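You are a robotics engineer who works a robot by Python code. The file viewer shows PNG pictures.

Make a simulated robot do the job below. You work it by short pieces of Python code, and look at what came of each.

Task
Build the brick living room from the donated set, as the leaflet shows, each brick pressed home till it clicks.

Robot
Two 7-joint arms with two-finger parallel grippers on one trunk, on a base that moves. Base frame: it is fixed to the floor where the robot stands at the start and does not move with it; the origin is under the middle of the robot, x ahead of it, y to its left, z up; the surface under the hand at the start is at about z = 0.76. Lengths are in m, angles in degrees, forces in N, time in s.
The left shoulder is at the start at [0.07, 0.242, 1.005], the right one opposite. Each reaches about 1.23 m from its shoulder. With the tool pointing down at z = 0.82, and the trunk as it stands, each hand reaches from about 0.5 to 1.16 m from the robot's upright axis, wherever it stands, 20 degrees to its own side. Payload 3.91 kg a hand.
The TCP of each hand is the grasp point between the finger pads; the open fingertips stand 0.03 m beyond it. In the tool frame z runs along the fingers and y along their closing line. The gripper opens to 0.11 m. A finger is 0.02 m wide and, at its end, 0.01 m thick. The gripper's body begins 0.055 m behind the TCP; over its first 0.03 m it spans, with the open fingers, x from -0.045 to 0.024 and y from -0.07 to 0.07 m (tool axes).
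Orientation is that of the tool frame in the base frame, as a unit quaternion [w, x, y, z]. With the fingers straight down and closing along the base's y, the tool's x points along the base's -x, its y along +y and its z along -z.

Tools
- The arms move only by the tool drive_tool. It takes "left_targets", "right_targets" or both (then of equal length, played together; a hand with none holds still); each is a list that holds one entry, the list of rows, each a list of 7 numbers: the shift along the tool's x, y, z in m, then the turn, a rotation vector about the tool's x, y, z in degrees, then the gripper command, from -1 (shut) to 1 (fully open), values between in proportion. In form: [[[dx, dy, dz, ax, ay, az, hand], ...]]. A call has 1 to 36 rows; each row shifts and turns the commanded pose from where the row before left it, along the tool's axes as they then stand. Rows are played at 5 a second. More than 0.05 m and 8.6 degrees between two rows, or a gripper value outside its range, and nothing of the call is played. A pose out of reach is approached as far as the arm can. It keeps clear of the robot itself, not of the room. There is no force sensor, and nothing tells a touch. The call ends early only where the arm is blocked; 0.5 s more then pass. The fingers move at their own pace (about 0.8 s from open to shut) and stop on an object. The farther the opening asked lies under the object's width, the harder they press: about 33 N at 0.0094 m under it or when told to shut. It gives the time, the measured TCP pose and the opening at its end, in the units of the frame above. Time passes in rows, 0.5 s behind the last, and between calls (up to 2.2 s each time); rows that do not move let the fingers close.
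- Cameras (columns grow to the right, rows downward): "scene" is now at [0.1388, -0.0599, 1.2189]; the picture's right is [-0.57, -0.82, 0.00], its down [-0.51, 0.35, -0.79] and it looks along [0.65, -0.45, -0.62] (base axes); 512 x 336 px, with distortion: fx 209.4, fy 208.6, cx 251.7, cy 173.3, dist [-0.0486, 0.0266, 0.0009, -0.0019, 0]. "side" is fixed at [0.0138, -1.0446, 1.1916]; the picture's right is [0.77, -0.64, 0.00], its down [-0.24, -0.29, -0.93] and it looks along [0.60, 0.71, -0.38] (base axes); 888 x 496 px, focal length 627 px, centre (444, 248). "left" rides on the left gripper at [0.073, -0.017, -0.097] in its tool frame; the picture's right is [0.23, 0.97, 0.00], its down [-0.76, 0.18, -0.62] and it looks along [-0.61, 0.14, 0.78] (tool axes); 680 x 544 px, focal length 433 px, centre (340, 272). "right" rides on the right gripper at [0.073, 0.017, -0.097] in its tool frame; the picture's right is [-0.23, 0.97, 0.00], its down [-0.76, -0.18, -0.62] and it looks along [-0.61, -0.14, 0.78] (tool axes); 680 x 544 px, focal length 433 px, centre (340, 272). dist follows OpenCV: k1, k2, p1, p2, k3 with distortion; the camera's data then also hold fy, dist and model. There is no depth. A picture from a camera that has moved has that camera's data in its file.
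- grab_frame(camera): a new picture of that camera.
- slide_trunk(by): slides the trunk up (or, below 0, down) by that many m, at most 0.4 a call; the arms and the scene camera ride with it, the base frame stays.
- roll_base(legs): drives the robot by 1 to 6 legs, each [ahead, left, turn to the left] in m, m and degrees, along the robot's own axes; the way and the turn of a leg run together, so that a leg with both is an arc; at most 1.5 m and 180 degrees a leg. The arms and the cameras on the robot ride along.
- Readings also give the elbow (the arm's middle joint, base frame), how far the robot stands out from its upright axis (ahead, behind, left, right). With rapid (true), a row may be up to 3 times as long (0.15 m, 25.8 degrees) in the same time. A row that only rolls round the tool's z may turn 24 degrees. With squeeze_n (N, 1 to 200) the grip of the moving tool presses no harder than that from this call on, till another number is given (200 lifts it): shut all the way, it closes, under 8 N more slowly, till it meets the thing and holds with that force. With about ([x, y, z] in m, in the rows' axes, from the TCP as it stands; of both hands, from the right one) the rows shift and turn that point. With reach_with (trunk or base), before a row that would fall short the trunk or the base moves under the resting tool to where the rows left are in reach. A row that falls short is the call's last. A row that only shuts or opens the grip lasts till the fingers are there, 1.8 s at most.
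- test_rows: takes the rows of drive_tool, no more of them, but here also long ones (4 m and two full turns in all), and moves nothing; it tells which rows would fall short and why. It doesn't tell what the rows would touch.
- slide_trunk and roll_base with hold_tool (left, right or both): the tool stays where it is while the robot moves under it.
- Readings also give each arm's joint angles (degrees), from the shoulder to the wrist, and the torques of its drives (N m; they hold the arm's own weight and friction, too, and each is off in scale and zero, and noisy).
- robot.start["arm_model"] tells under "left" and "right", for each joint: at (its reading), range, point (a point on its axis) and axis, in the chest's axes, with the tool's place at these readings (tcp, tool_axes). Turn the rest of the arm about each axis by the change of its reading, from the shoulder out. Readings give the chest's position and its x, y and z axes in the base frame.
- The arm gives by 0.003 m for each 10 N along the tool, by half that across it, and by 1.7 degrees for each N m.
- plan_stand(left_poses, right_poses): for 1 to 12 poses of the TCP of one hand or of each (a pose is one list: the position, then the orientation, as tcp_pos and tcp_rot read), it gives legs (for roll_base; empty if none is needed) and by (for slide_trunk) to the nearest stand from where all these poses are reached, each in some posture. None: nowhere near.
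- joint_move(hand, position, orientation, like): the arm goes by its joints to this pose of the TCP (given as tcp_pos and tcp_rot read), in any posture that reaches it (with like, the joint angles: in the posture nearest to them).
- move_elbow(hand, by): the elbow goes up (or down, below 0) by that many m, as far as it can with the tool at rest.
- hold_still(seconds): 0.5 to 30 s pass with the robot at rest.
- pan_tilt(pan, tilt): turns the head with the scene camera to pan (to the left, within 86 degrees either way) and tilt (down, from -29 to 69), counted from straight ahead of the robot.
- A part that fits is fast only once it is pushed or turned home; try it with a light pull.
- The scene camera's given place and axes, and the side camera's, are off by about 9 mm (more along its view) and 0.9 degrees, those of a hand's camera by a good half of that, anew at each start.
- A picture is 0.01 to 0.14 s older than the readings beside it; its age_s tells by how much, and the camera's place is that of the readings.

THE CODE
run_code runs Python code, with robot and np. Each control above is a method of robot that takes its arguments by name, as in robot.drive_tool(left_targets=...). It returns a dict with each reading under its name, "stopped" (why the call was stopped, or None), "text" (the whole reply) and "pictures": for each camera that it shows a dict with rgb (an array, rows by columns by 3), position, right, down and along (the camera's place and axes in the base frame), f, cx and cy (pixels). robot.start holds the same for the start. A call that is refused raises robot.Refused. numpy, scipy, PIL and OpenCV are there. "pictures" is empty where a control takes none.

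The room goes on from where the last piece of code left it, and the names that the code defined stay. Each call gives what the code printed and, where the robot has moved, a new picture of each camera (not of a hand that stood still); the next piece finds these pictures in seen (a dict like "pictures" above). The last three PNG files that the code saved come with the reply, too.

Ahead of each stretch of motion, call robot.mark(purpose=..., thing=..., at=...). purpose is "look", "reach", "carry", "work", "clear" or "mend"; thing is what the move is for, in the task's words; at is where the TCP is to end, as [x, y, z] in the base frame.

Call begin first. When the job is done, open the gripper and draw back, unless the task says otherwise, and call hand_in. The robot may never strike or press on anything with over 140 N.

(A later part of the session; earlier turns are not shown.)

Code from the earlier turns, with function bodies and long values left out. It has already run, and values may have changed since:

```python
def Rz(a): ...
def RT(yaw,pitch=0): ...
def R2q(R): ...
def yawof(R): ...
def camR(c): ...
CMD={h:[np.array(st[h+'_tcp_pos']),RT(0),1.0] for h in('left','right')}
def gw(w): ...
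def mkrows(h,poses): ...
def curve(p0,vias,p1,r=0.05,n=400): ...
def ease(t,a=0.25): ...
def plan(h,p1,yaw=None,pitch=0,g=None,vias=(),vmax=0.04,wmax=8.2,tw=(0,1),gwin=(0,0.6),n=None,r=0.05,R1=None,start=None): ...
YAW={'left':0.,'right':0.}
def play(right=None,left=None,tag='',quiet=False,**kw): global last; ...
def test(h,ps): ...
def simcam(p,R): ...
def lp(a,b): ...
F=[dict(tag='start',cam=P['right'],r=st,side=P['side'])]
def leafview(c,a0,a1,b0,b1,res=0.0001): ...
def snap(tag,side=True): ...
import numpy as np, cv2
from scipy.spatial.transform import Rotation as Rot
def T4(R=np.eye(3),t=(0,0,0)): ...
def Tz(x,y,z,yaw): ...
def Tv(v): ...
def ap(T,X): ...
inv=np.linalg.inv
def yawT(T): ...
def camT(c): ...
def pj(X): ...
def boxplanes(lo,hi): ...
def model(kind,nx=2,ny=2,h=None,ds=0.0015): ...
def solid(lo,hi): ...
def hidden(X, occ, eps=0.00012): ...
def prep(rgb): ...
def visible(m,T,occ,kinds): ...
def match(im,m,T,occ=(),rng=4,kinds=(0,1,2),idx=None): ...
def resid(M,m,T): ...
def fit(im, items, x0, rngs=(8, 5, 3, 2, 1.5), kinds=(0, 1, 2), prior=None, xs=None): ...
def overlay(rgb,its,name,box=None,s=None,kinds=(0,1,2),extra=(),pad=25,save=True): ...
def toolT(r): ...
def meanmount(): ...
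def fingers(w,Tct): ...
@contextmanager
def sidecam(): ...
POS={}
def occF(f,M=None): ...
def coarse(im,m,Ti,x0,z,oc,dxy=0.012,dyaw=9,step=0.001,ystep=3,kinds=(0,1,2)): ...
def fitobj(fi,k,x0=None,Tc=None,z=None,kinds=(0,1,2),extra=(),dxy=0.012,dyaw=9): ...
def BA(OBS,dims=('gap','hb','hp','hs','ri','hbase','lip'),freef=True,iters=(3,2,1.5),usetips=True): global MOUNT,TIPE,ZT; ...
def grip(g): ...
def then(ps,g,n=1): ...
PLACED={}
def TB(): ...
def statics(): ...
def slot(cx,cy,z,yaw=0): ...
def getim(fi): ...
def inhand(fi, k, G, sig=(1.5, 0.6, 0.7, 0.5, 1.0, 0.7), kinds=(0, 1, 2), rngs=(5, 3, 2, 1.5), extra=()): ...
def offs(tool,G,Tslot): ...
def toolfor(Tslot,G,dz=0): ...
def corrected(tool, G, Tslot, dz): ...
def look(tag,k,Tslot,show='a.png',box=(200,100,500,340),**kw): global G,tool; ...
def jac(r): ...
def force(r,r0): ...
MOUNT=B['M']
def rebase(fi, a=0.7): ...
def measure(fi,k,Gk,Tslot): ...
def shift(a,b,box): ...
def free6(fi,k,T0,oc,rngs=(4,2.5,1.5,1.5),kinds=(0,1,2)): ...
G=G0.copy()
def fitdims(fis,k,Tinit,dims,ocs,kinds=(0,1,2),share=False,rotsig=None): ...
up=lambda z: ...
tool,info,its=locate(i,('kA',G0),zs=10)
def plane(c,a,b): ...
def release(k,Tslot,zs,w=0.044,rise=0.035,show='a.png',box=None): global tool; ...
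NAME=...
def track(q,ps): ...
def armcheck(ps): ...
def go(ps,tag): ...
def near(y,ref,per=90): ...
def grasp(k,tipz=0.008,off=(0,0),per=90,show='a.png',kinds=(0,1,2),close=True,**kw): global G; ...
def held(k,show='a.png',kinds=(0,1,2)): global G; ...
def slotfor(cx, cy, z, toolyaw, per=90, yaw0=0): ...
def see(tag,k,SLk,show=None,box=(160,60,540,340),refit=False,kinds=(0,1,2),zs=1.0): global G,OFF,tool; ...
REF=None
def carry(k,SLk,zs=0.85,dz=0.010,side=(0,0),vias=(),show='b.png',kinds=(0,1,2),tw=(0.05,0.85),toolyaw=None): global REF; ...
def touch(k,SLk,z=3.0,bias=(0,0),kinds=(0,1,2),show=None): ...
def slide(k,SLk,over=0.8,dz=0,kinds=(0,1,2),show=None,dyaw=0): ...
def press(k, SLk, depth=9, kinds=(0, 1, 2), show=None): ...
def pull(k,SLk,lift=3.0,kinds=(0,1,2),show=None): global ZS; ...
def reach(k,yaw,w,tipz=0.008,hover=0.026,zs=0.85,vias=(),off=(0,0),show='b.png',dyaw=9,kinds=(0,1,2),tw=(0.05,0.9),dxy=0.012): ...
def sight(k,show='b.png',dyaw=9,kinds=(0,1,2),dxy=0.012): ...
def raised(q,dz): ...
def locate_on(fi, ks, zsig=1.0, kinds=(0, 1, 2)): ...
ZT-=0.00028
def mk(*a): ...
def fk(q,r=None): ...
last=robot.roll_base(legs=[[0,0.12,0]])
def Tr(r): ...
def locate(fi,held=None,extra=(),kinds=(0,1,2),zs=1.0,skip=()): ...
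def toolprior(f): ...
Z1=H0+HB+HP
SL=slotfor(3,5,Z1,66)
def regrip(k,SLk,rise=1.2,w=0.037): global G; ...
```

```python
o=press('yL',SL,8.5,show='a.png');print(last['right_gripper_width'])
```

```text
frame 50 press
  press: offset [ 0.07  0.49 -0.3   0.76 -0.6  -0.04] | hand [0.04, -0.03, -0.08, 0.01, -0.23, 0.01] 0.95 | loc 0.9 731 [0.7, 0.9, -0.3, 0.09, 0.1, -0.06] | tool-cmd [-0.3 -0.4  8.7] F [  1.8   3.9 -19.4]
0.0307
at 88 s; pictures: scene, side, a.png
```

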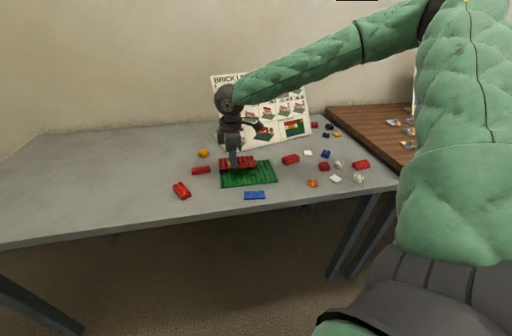

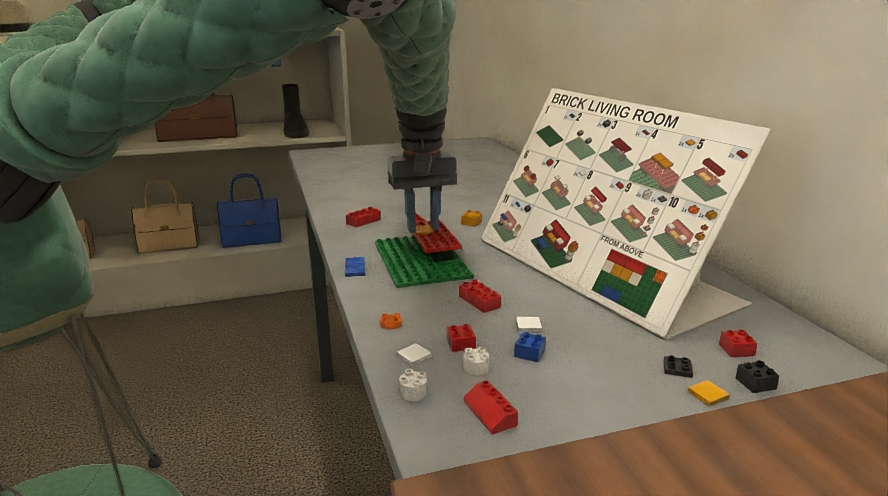

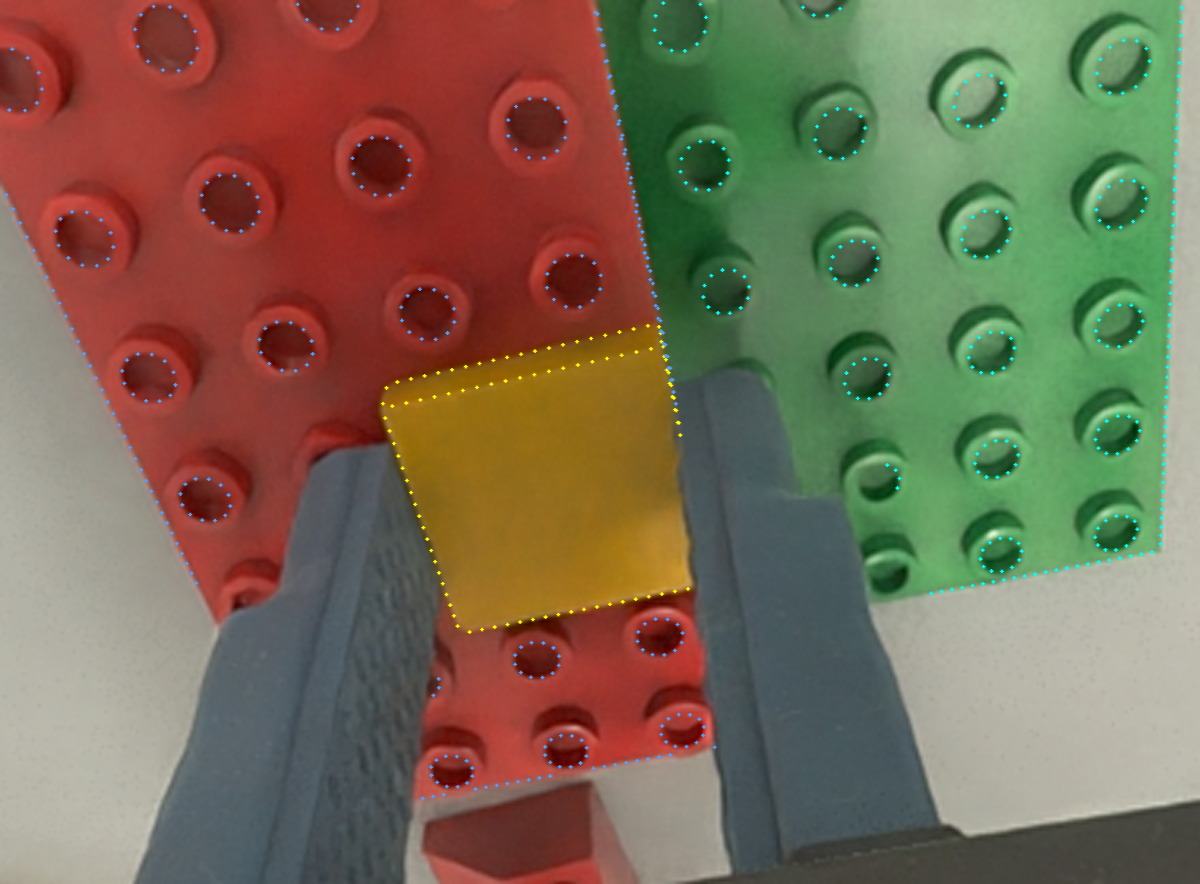

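```python
ok=pull('yL',SL,lift=2.5);print(last['right_gripper_width'])
```

```text
frame 51 pull
  pull: offset [ 0.06  0.53 -0.34  0.61 -0.12 -0.01] | hand [0.13, -0.05, -0.06, 0.0, -0.25, 0.03] 0.96 | loc 0.92 732 [-0.2, -0.6, -3.0, 0.09, 0.56, -0.05] | tool-cmd [ 0.  -0.4 -2.2] F [-0.9 -0.3  2.7]
  hand rose 3.0 brick left its seat by -0.04 HOLDS
0.0307
at 89 s; pictures: scene, side
```

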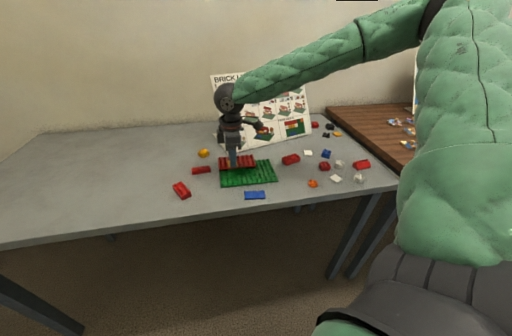

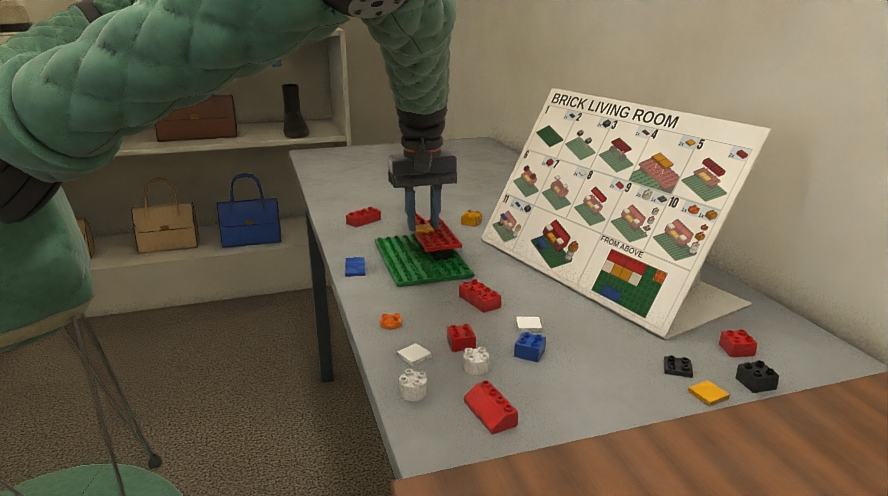

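```python
def release(k,Tslot,zs,w=0.044,rise=0.035,show='a.png',box=None,dz=-0.3):
    global tool
    p0,R,g0=CMD['right'];pd=np.array([p0[0],p0[1],zs+dz*1e-3])
    robot.mark(purpose='clear',thing=NAME[k],at=(pd+[0,0,rise]).tolist())
    ps=[]
    if p0[2]-pd[2]>0.001:ps+=[((p0+pd)/2,R,g0),(pd,R,g0),(pd,R,g0)]
    else:ps+=[(pd,R,g0)]
    ps+=[(pd,R,gw(w))]+[(pd+[0,0,rise*s],R,gw(w)) for s in(0.12,0.42,0.8,1)]
    play(ps,tag='release '+k,quiet=True);PLACED[k]=Tslot
    i=snap('released '+k);tool,info,its=locate(i);print('  loc',info);rebase(i);print('  base',POS['base'])
    t,_,its2=locate(i,skip=(k,));m,T,oc=its[-1]
    x,inf=fit(getim(i),lambda v,_:[(m,inv(t@MOUNT)@TB()@Tslot@Tz(v[0]*1e-3,v[1]*1e-3,v[2]*1e-3,v[3]),oc)],np.zeros(4),rngs=(3,2,1.5),prior=lambda v:(v/[1.2,1.2,6,3]).repeat(9),xs=[1]*4)
    print('  placed',k,'off its seat',np.round(x,2),inf)
    if show:overlay(F[i]['cam']['rgb'],its,show,box=box or (120,0,560,340))
    return i
release('yL',SL,ZS,w=0.038,rise=0.028,dz=0.2)
reach('yR',77,0.046,tipz=0.0045,hover=0.016,zs=0.85)
```

```text
frame 52 released yL
  loc {'med': 0.24, 'inl': 0.93, 'n': 967, 'dpri': [0.4, -1.0, -0.1, 0.19, 0.25, -0.0]}
  base [   0.6188   -0.2599 -114.2377]
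  placed yL off its seat [-0.07 -0.23  0.91  0.25] {'med': 0.18, 'inl': 0.97, 'n': 120}
[45] hover yR right t=96.2 pos [0.626, -0.7835, 0.811] err mm [-3.3 -0.9  1.3] rot err [ 0.23 -0.11 -0.4 ] w 0.0457 stopped None
   elbow [0.1359, -0.6626, 1.0518] pred [ 0.15 -0.65  1.07] q [-29.4, 96.6, 22.4, 77.9, 97.2, -83.8, -86.3]
frame 53 hover yR
   yR [  0.6281  -0.7789 -13.687 ] moved [-1.2  3.8 -0.8] {'med': 0.1, 'inl': 1.0, 'n': 120}
at 96 s; pictures: scene, right, side, a.png, b.png
```

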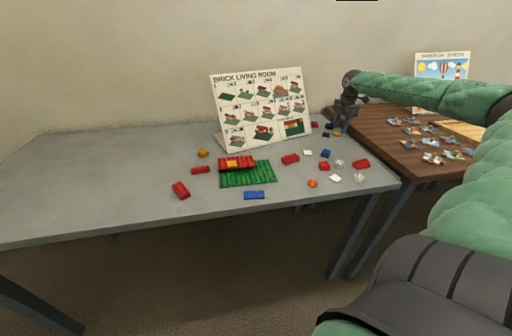

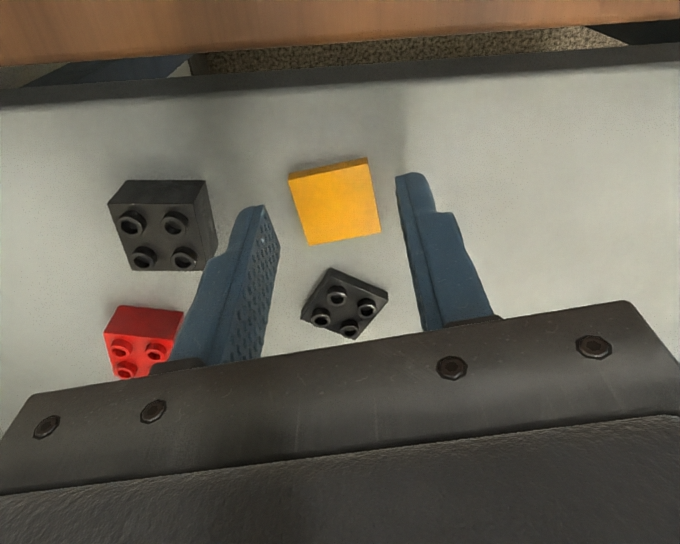

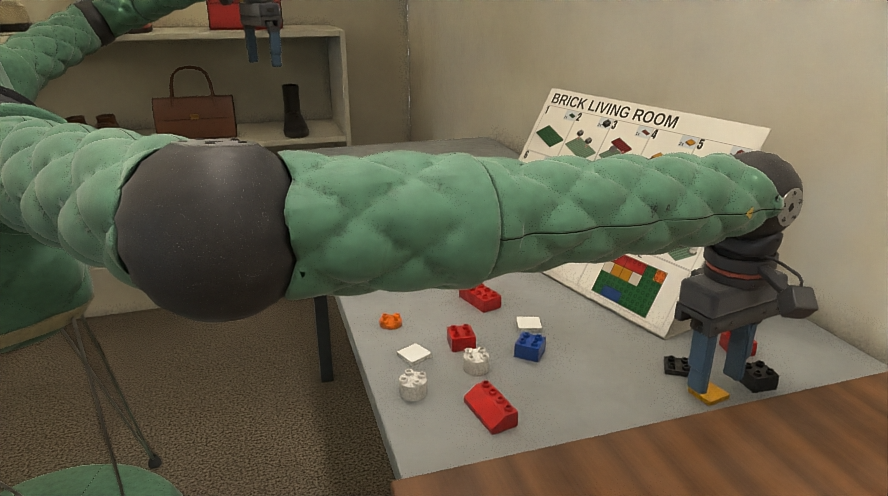

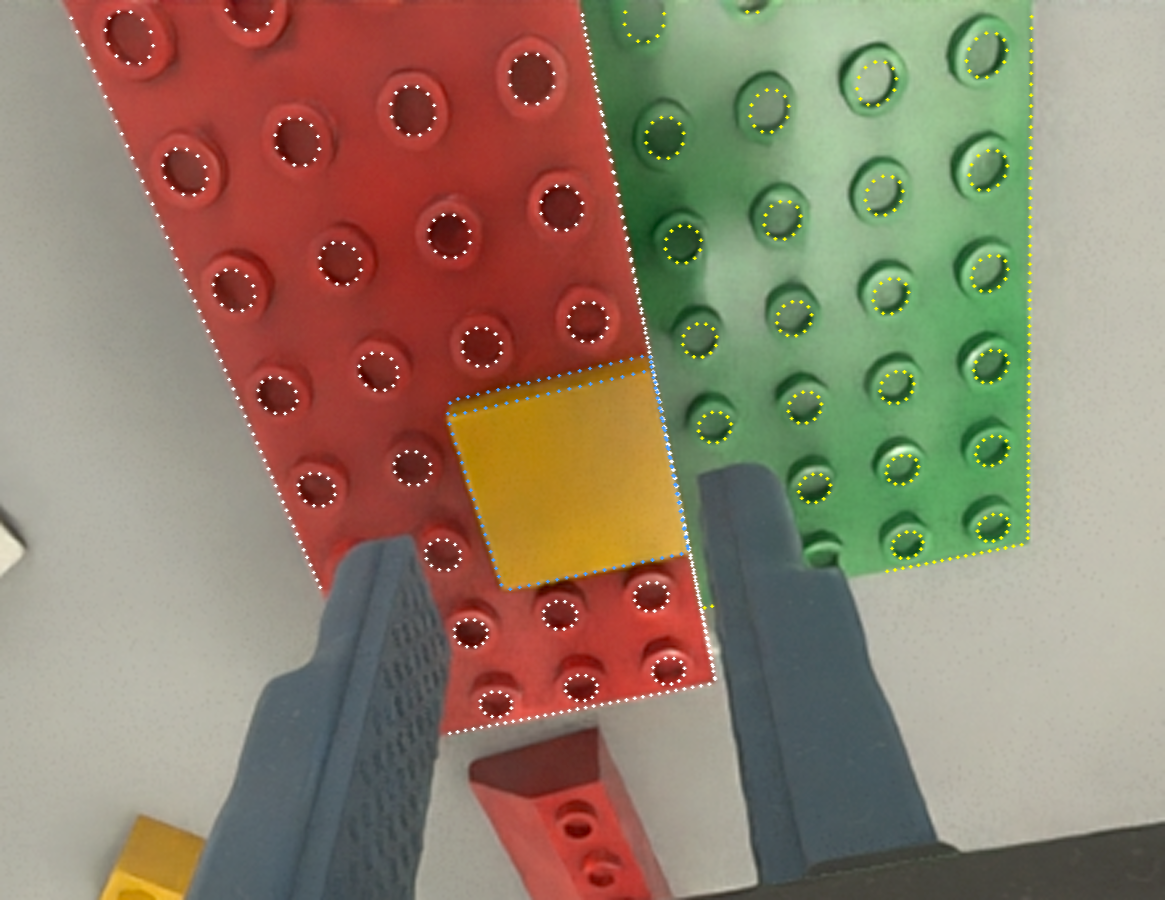

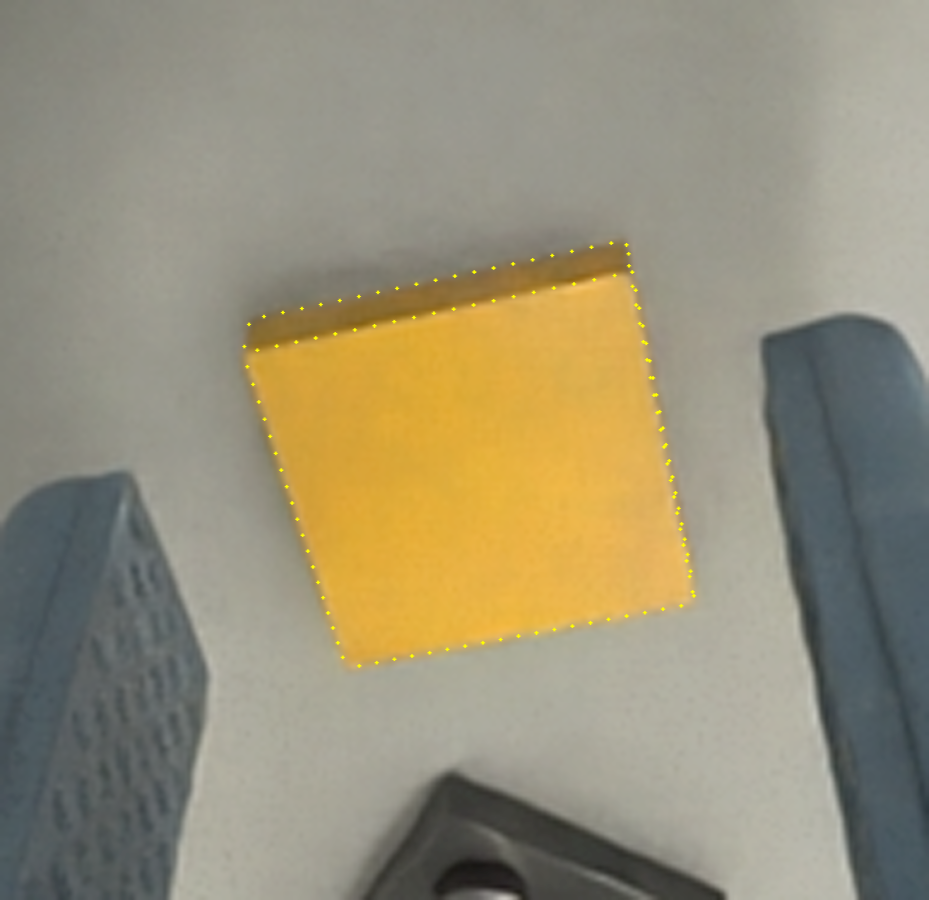

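```python
def refresh(fi,ks):
    out=[]
    for k in ks:
        try:x,info,_=fitobj(fi,k,dxy=0.008,dyaw=6)
        except Exception as e:print(k,'not seen');continue
        print('  ',k,x,info)
        if info['inl']>0.7 and info['n']>50:POS[k]=x;out.append(k)
    return out
ks=refresh(53,['yR','kC','kp','r2B']);locate_on(53,ks)
print('tool-cmd',(F[53]['tool'][:3,3]-CMD['right'][0])*1e3)
grasp('yR',tipz=0.0046,close=False)
i=snap('low yR');locate_on(i,ks)
print((inv(F[i]['tool'])@Tz(*POS['yR'][:2],ZT,POS['yR'][2]))[:3,3]*1e3)
```

```text
yR [  0.6281  -0.7789 -13.687 ] {'med': 0.1, 'inl': 1.0, 'n': 120}
   kC [  0.6923  -0.8031 -26.7092] {'med': 0.17, 'inl': 0.92, 'n': 170}
   kp [  0.6503  -0.7269 -55.2446] {'med': 0.21, 'inl': 0.83, 'n': 151}
   r2B [  0.7475  -0.7524 -35.0487] {'med': 0.13, 'inl': 0.97, 'n': 75}
  height check [-0.01  0.24 -0.15] {'med': 0.16, 'inl': 0.92, 'n': 516} fingertips above table 21.72
tool-cmd [-3.2542 -1.5455  1.3677]
[46] grasp yR right t=97.1 pos [0.627, -0.7786, 0.794] err mm [-3.1 -0.7  1. ] rot err [ 0.16 -0.02 -0.12] w 0.0457 stopped None
frame 54 low yR
  height check [ 0.6  -0.14 -0.36] {'med': 0.18, 'inl': 0.94, 'n': 461} fingertips above table 5.46
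[-0.1193 -1.4392 35.6068]
at 97 s; pictures: scene, right, side
```

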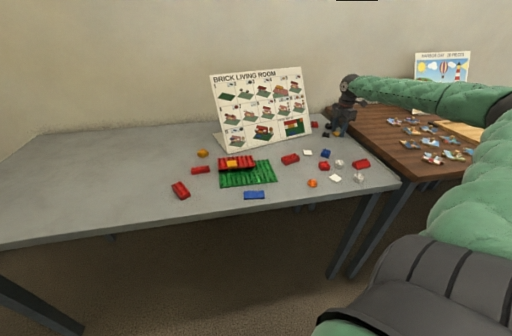

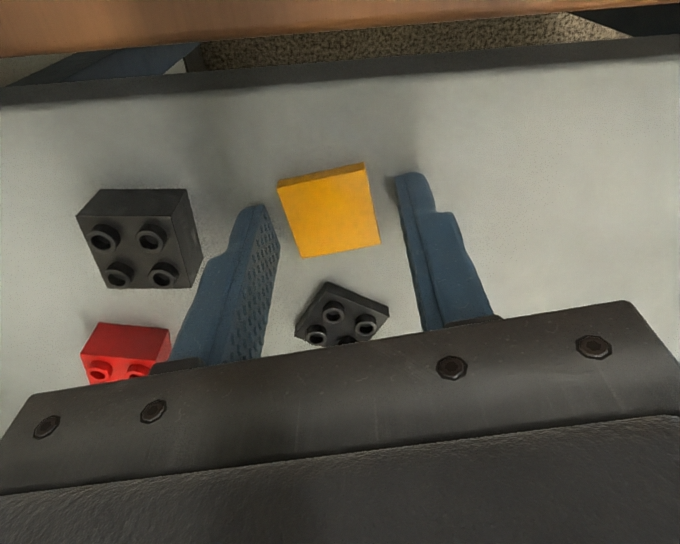

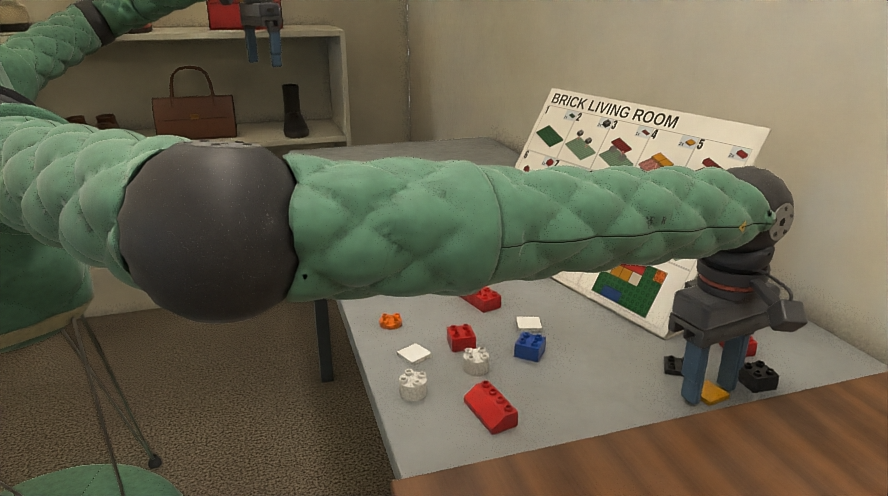

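```python
def tipcheck(k,ks):
    i=snap('low '+k,side=False);locate_on(i,ks);g=(inv(F[i]['tool'])@Tz(*POS[k][:2],ZT,POS[k][2]))[:3,3]*1e3;print('  in tool',g);return g[2]-30.15
h=tipcheck('yR',ks)
p0,R,g=CMD['right'];p=p0+up(4.55-h)+np.array([0.001,0,0])
play([(p,R,g)]*2,tag='lower');h=tipcheck('yR',ks)
if 4.0<h<5.0:
    play(grip(-1),tag='close yR');held('yR');print(tipcheck('yR',ks))
```

```text
frame 55 low yR
  height check [ 0.53 -0.01 -0.76] {'med': 0.17, 'inl': 0.94, 'n': 460} fingertips above table 5.39
  in tool [-0.078  -1.3946 35.5401]
[47] lower right t=97.5 pos [0.628, -0.7767, 0.793] err mm [-3.1  1.2  0.8] rot err [ 0.18  0.14 -0.12] w 0.0457 stopped None
frame 56 low yR
  height check [ 0.33 -0.01 -2.07] {'med': 0.16, 'inl': 0.98, 'n': 456} fingertips above table 4.41
  in tool [ 0.3643 -0.3405 34.5555]
[48] close yR right t=98.8 pos [0.628, -0.7766, 0.7926] err mm [-3.1  1.3  0.4] rot err [-0.02 -0.16 -0.21] w 0.0307 stopped None
frame 57 grasp yR
  on table [  0.628   -0.7781 -13.7958] [ 0.47 -0.1  34.11] {'med': 0.18, 'inl': 0.96, 'n': 100}
  inhand [ 0.44 -0.11 34.16] rot -89.98 {'med': 0.18, 'inl': 0.96, 'n': 100, 'd': [-0.03, -0.01, 0.05, 0.01, -0.04, 0.0]}
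frame 58 low yR
  height check [-0.01  0.18 -1.23] {'med': 0.19, 'inl': 0.94, 'n': 471} fingertips above table 3.95
  in tool [ 0.4598 -0.0644 34.0967]
3.946660448418747
at 99 s; pictures: scene, right, side, a.png
```

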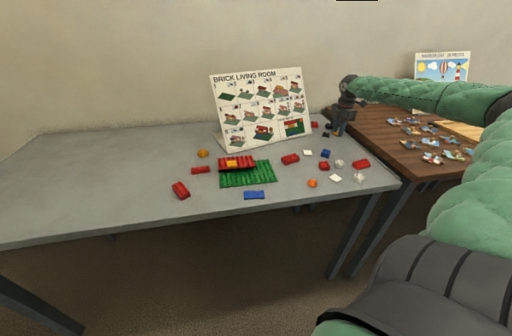

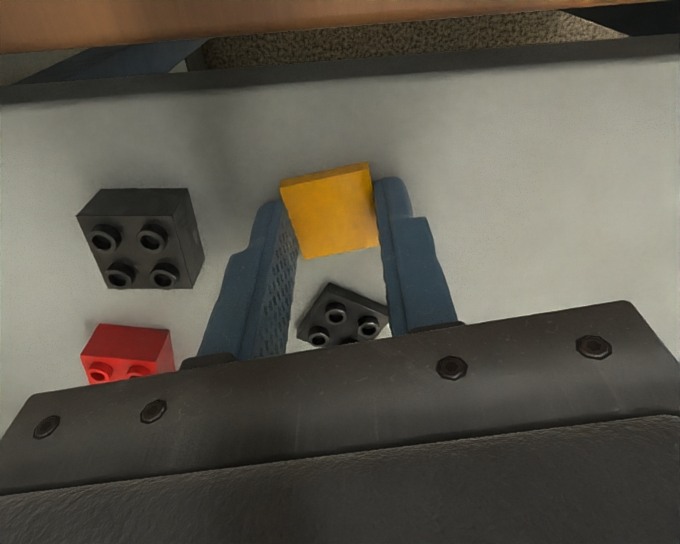

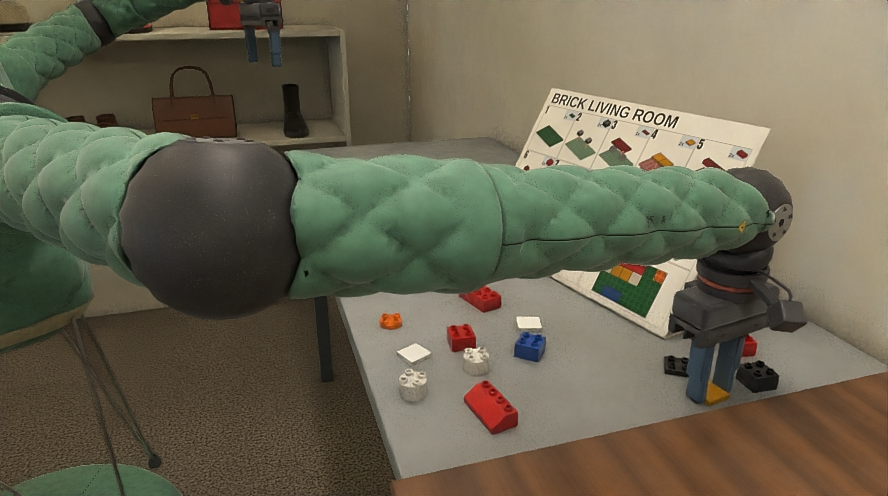

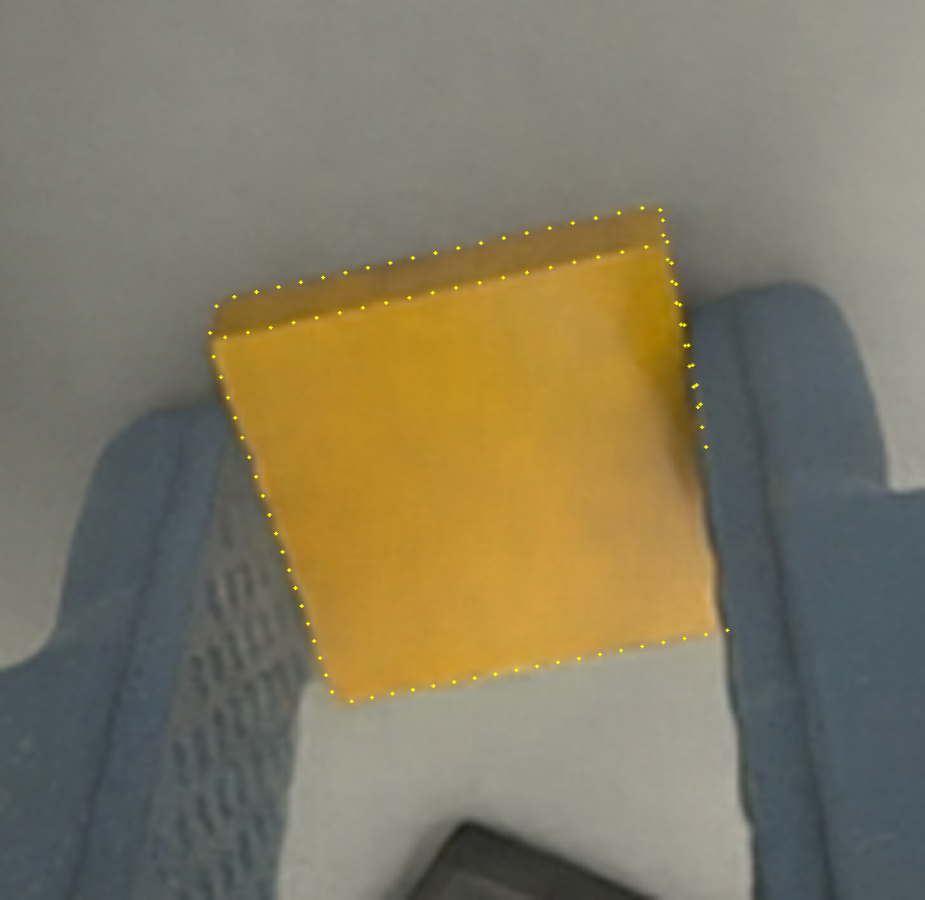

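```python
def carry(k,SLk,zs=0.85,dz=0.009,side=(0,0),vias=(),show='b.png',kinds=(0,1,2),tw=(0.05,0.85),toolyaw=None):
    global REF
    p,y=toolfor(SLk,G,dz)
    if toolyaw is not None:y=near(y,toolyaw,360)
    p=p+TB()[:3,:3]@np.array([*side,0])*1e-3;p0=CMD['right'][0];zs=max(zs,p[2]+0.02)
    robot.mark(purpose='carry',thing=NAME[k],at=(p-[0,0,dz]).tolist())
    ps=plan('right',p+up(7),y,vias=[(p0[0],p0[1],zs)]+list(vias)+[(p[0],p[1],zs)],vmax=0.042,r=0.04,tw=tw)
    ps+=[(p+up(z),ps[-1][1],ps[-1][2]) for z in(4.5,2.5,1,0)]
    go(ps,'carry '+k);REF=last
    o=see('over slot',k,SLk,show,refit=True,kinds=kinds);rebase(len(F)-1,0.3);globals()['tool']=F[-1]['tool'];return o
def see(tag,k,SLk,show=None,box=(160,60,540,340),refit=False,kinds=(0,1,2),zs=1.0):
    global tool,G,OFF
    i=snap(tag,side=False);Gi,inf,it=inhand(i,k,G,sig=(1.0,0.5,0.3,0.3,0.4,0.6),kinds=kinds,extra=[(m,inv(toolprior(F[i])@MOUNT)@T) for m,T in statics()[1:]] if tag!='over slot' else ())
    if refit or np.abs(inf['d'][:3]).max()>0.45 or np.abs(inf['d'][3:]).max()>0.7:G=Gi;print('  G updated',np.round(G[:3,3]*1e3,2))
    tool,info,its=locate(i,(k,G),zs=zs);OFF=offs(tool,G,SLk);Rs=SLk[:3,:3]
    print(f"  {tag}: right,back,up",np.round(Rs@OFF[:3],2),'tilt,yaw',np.round(Rs@OFF[3:],2),'| hand',inf['d'],inf['inl'],'| loc',info['inl'],info['n'],info['dpri'],'| tool-cmd',np.round((tool[:3,3]-CMD['right'][0])*1e3,1),'F',np.round(force(last,REF)[0],1) if REF else '','w',last['right_gripper_width'])
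    if show:overlay(F[i]['cam']['rgb'],[it]+its,show,box=box)
    return OFF
def touch(k,SLk,z=3.0,bias=(0,0),kinds=(0,1,2),show=None,gain=0.85):
    p,y=corrected(tool,G,SLk,z*1e-3);p=p+TB()[:3,:3]@np.array([*bias,0])*1e-3;p0=CMD['right'][0];y0=YAW['right'];h=p0[2]-p[2];p[:2]=p0[:2]+gain*(p[:2]-p0[:2])
    robot.mark(purpose='carry',thing=NAME[k],at=p.tolist())
    ps=[(np.r_[p0[:2]+(p[:2]-p0[:2])*a,p0[2]-h*b],RT(y0+(y-y0)*a),CMD['right'][2]) for a,b in((0.6,0.15),(1,0.4),(1,0.62),(1,0.8),(1,0.92),(1,1))]
    play(ps,tag='touch '+k,quiet=True);return see('touch',k,SLk,show,kinds=kinds)
SL=slotfor(5,5,Z1,66);carry('yR',SL,zs=0.855,toolyaw=66,side=(0.8,0))
```

```text
[49] carry yR right t=104.3 pos [0.6401, -0.2529, 0.8345] err mm [ 0.4 -0.7  0.1] rot err [0.16 0.38 0.01] w 0.0307 stopped None
   elbow [0.2901, -0.5687, 1.2195] pred [ 0.3  -0.56  1.22] q [-40.8, 122.7, 32.3, 121.1, 105.2, -66.8, -18.1]
frame 59 over slot
  G updated [ 0.55 -0.06 34.18]
  over slot: right,back,up [ 1.52 -0.92 10.16] tilt,yaw [-0.6  -0.05  0.01] | hand [0.12, 0.05, 0.02, 0.03, -0.01, -0.04] 0.76 | loc 0.89 927 [-0.5, 0.2, 0.5, 0.05, 0.32, -0.04] | tool-cmd [-0.7 -0.3  1.2] F [0. 0. 0.] w 0.0307
at 104 s; pictures: scene, right, side, b.png
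```

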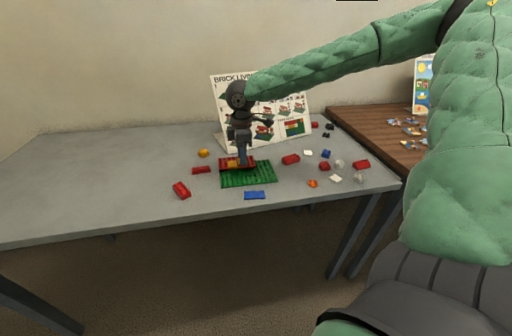

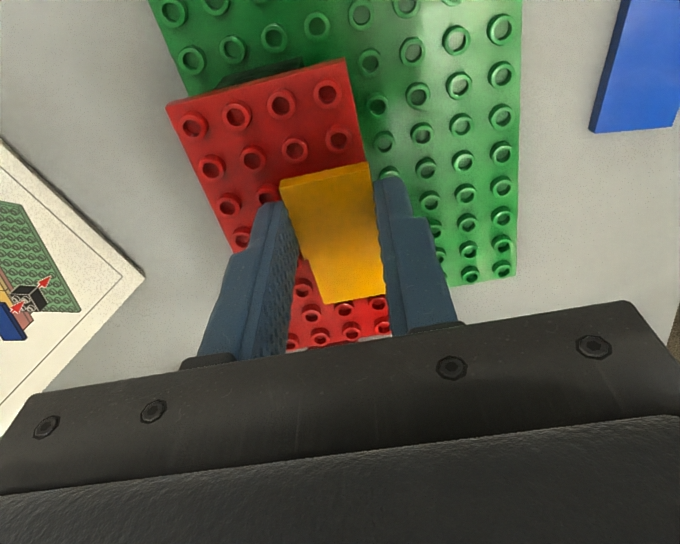

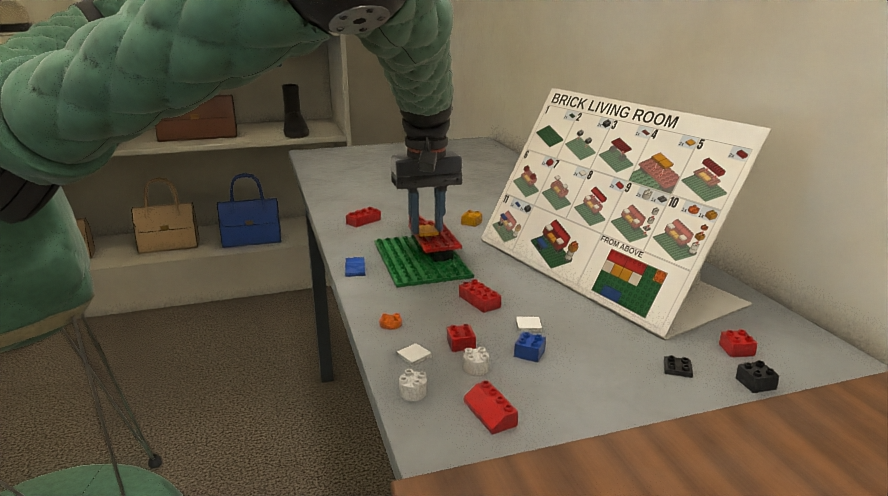

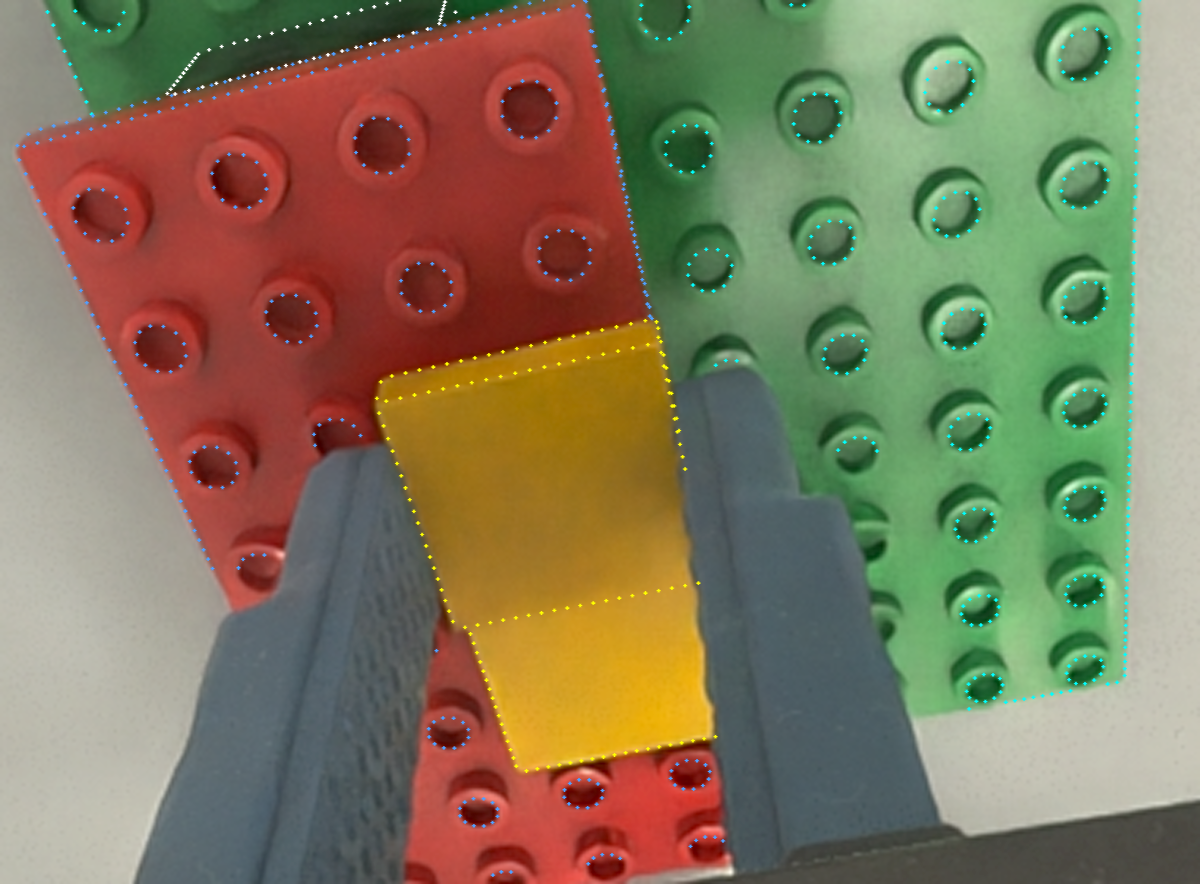

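```python
def touch(k,SLk,z=3.0,bias=(0,0),kinds=(0,1,2),show=None,gain=0.85,tilt=(0,0)):
    p,y=corrected(tool,G,SLk,z*1e-3);Bb=TB()[:3,:3];p=p+Bb@np.array([*bias,0])*1e-3;p0,Ra,g=CMD['right'];y0=YAW['right'];h=p0[2]-p[2];p[:2]=p0[:2]+gain*(p[:2]-p0[:2])
    rv=Bb@np.array([*tilt,0.]);arm=tool[:3,3]-(tool@G)[:3,3]
    robot.mark(purpose='carry',thing=NAME[k],at=p.tolist());ps=[]
    for a,b in((0.6,0.15),(1,0.4),(1,0.62),(1,0.8),(1,0.92),(1,1)):
        Q=Rot.from_rotvec(rv*a,degrees=True).as_matrix()
        ps.append((np.r_[p0[:2]+(p[:2]-p0[:2])*a,p0[2]-h*b]+Q@arm-arm,Q@Rz((y-y0)*a)@Ra,g))
    play(ps,tag='touch '+k,quiet=True);return see('touch',k,SLk,show,kinds=kinds)
def slide(k,SLk,over=0.7,dz=0,kinds=(0,1,2),show=None,dyaw=0):
    o=OFF[:2];d=-o*(1+over/np.linalg.norm(o));d=(TB()@SLk)[:3,:3]@np.array([*d,0])*1e-3;p0,R,g=CMD['right']
    robot.mark(purpose='work',thing='settle '+NAME[k]+' onto the studs',at=(p0+d).tolist())
    play([(p0+d*s+up(dz*min(1,2*s)),Rz(dyaw*s)@R,g) for s in(0.25,0.5,0.75,1,1)],tag='slide '+k,quiet=True);return see('slide',k,SLk,show,kinds=kinds)
touch('yR',SL,z=3.0,bias=(0.2,0),tilt=(0.9,0))
```

```text
frame 60 touch
  touch: right,back,up [1.6  0.37 3.45] tilt,yaw [ 0.42  0.25 -0.01] | hand [-0.04, 0.06, -0.06, 0.03, -0.04, 0.11] 0.7 | loc 0.89 914 [-0.1, 0.1, -0.6, 0.1, 0.2, -0.07] | tool-cmd [-0.7 -1.8  1.6] F [ 0.7  1.1 -1.9] w 0.0307
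at 106 s; pictures: scene, right, side
```

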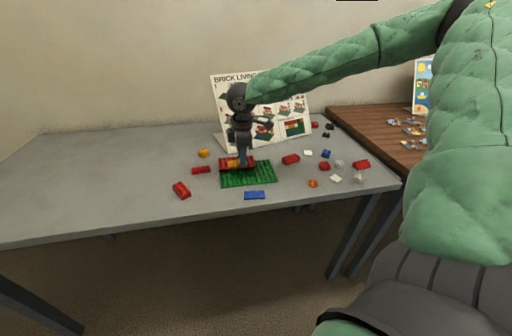

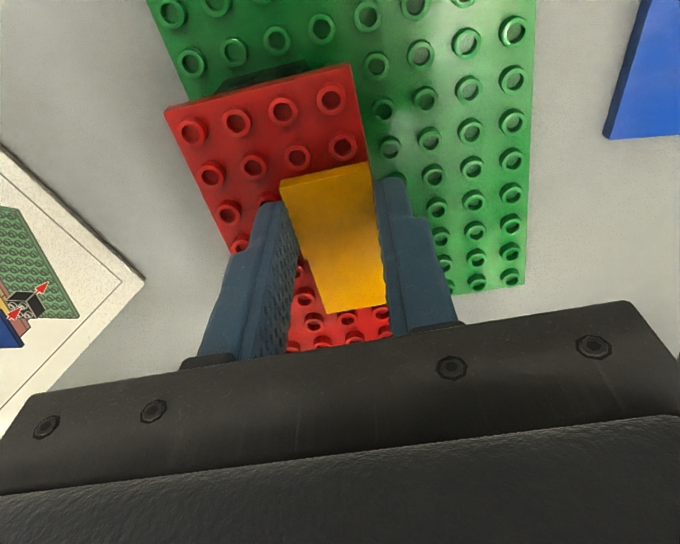

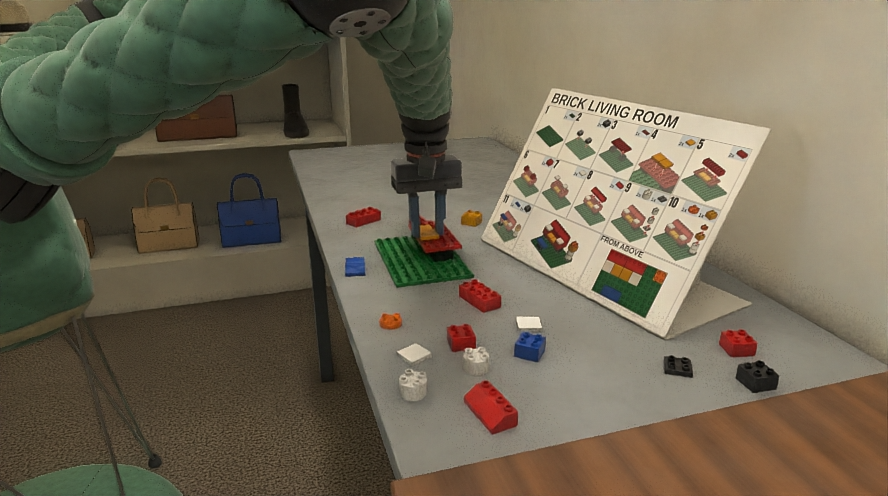

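```python
o=see('check','yR',SL,show='a.png',box=(160,50,460,350))
i=len(F)-1
for sk in [('yL','base','kA','kB'),('yL','plate','kA','kB')]:
    t,info,_=locate(i,('yR',G),skip=sk);print(sk,np.round(SL[:3,:3]@offs(t,G,SL)[:3],2),info)
tool,info,_=locate(i,('yR',G))
```

```text
frame 61 check
  check: right,back,up [1.6  0.39 3.43] tilt,yaw [0.39 0.25 0.  ] | hand [-0.06, 0.02, -0.03, 0.02, -0.02, 0.01] 0.71 | loc 0.91 914 [-0.1, 0.0, -0.6, 0.12, 0.23, -0.05] | tool-cmd [-0.7 -1.8  1.6] F [ 0.7  1.1 -1.9] w 0.0307
('yL', 'base', 'kA', 'kB') [1.58 0.41 3.34] {'med': 0.22, 'inl': 0.9, 'n': 336, 'dpri': [-0.2, 0.1, -0.7, 0.09, 0.07, -0.06]}
('yL', 'plate', 'kA', 'kB') [1.49 0.24 3.5 ] {'med': 0.24, 'inl': 0.89, 'n': 477, 'dpri': [-0.3, 0.2, -0.5, 0.05, 0.04, -0.05]}
at 106 s; pictures: a.png
```

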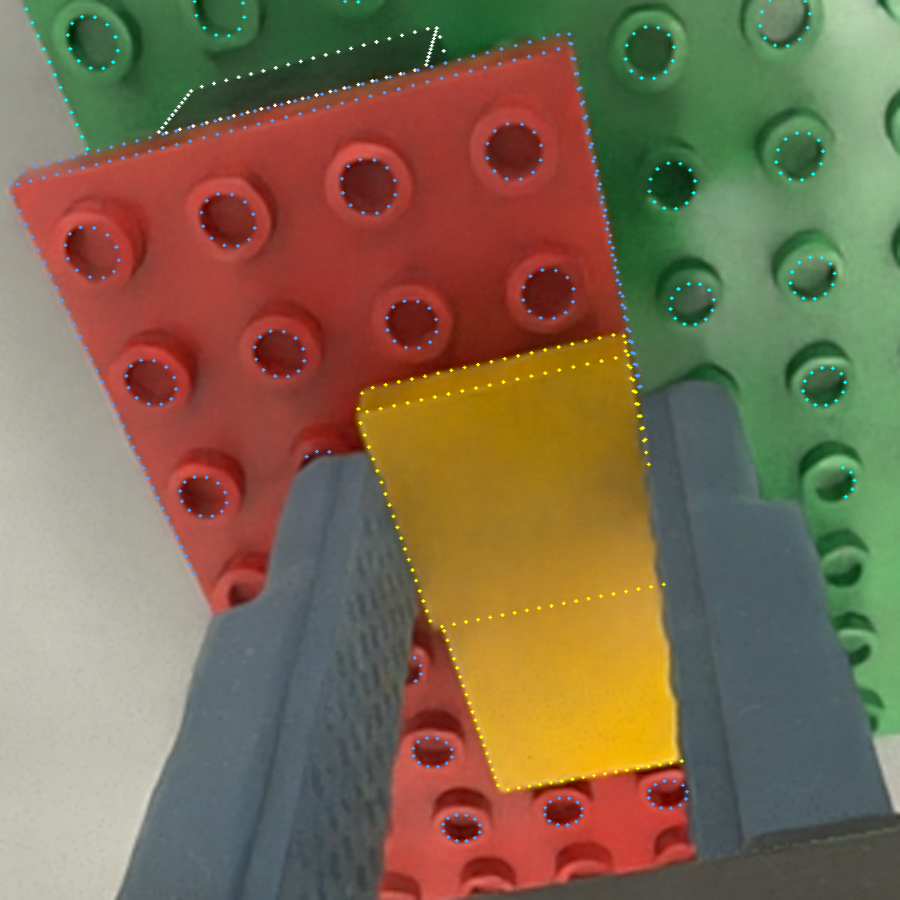

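```python
slide('yR',SL,over=0.7,dz=0)
```

```text
frame 62 slide
  slide: right,back,up [-0.35  0.14  2.5 ] tilt,yaw [ 0.42  0.25 -0.02] | hand [-0.06, 0.01, -0.05, 0.02, -0.01, 0.14] 0.68 | loc 0.89 906 [-0.4, -1.0, -0.1, 0.12, 0.18, -0.03] | tool-cmd [-0.6 -2.2  0.7] F [-0.1  0.2  1.1] w 0.0307
at 107 s; pictures: scene, side
```

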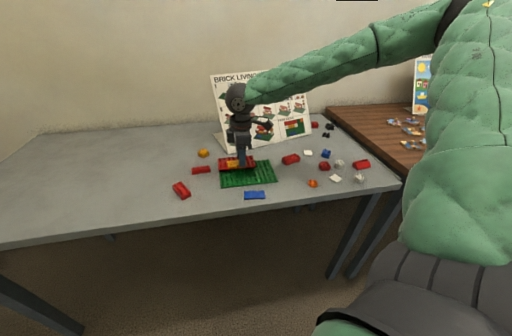

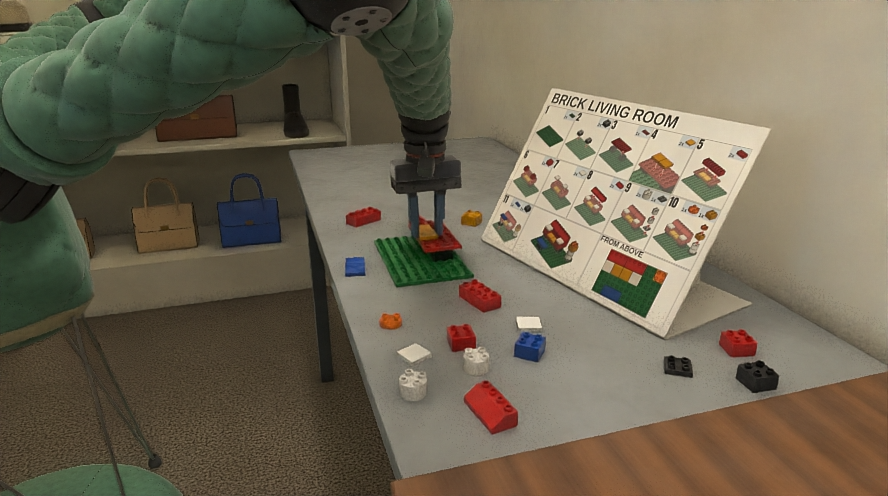

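```python
o=press('yR',SL,8.5,show='a.png')
```

```text
frame 63 press
  press: right,back,up [-0.35  0.16  0.21] tilt,yaw [ 0.96  0.21 -0.05] | hand [-0.1, -0.02, -0.04, -0.02, -0.1, 0.16] 0.68 | loc 0.87 924 [0.3, -2.1, -0.2, 0.14, 0.05, -0.1] | tool-cmd [-0.9 -2.1  9.2] F [  3.7   3.7 -21.5] w 0.0307
at 108 s; pictures: scene, side, a.png
```

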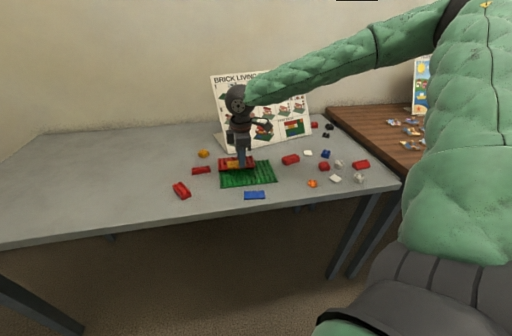

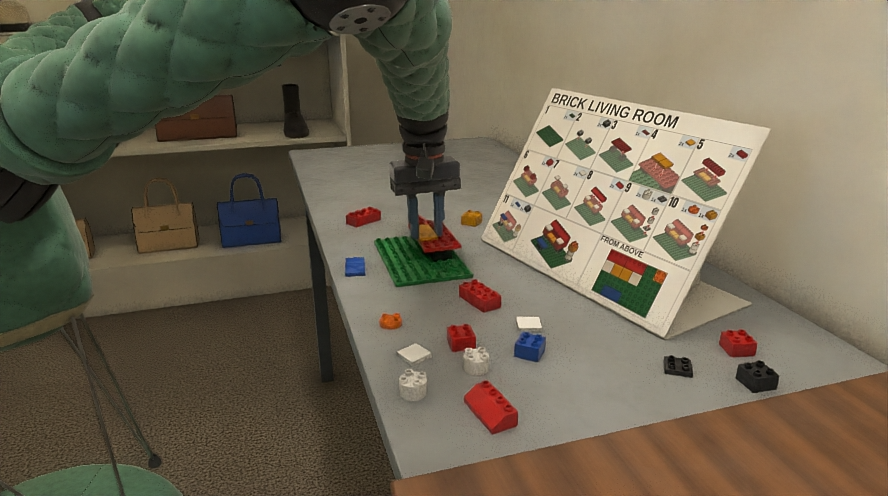

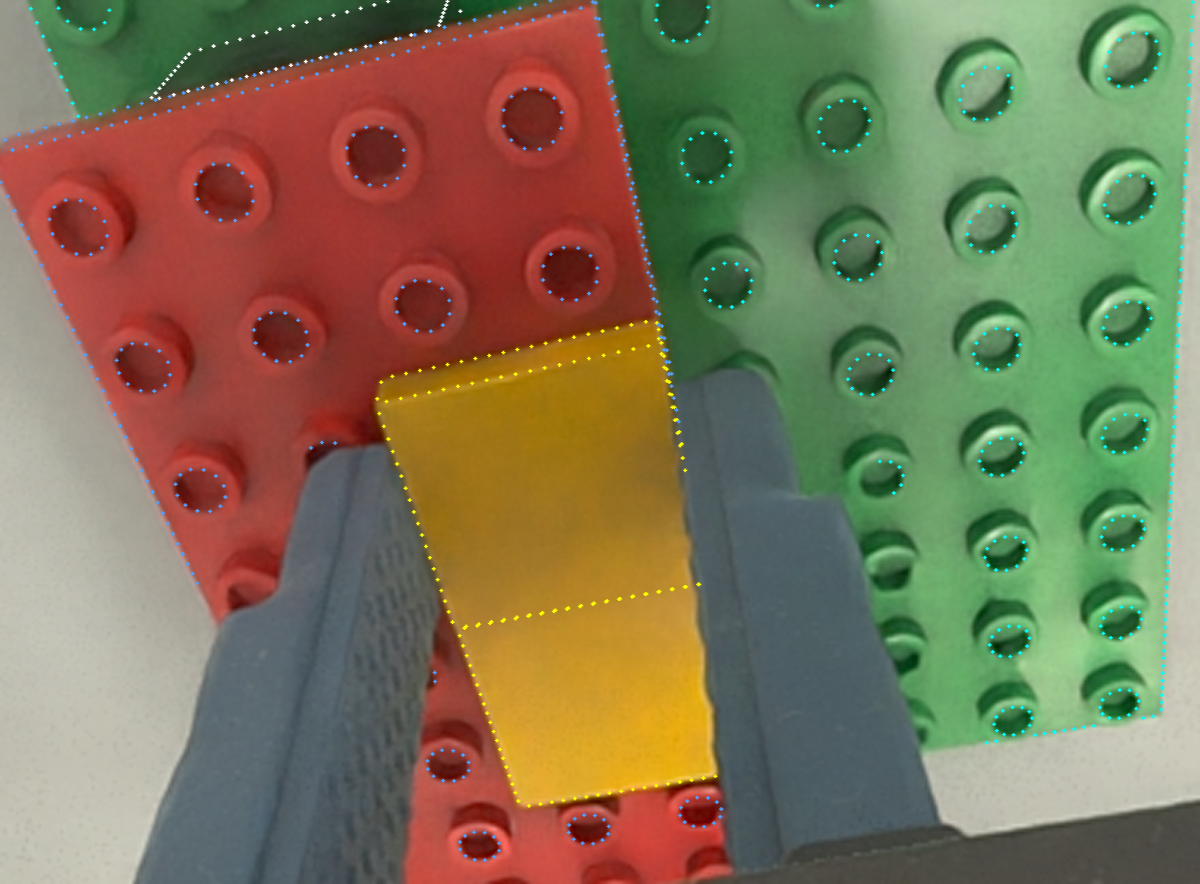

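```python
o=regrip('yR',SL,rise=0.7)
```

```text
[53] regrip yR right t=109.9 pos [0.6408, -0.2483, 0.8267] err mm [0.  0.7 0.7] rot err [ 0.01 -0.1   0.02] w 0.0308 stopped None
frame 64 regrip yR
  predicted G [ 0.34 -0.08 35.42]
frame 65 regrip
  G updated [ 0.21 -0.1  35.32]
  regrip: right,back,up [-0.48  0.17  0.32] tilt,yaw [ 0.98  0.34 -0.22] | hand [-0.13, -0.02, -0.1, -0.0, -0.12, 0.16] 0.82 | loc 0.89 920 [-0.7, -2.2, 0.2, 0.07, 0.06, -0.09] | tool-cmd [-0.9 -2.3  0.9] F [-0.6 -1.1  1.1] w 0.0308
at 110 s; pictures: scene, side, a.png
```

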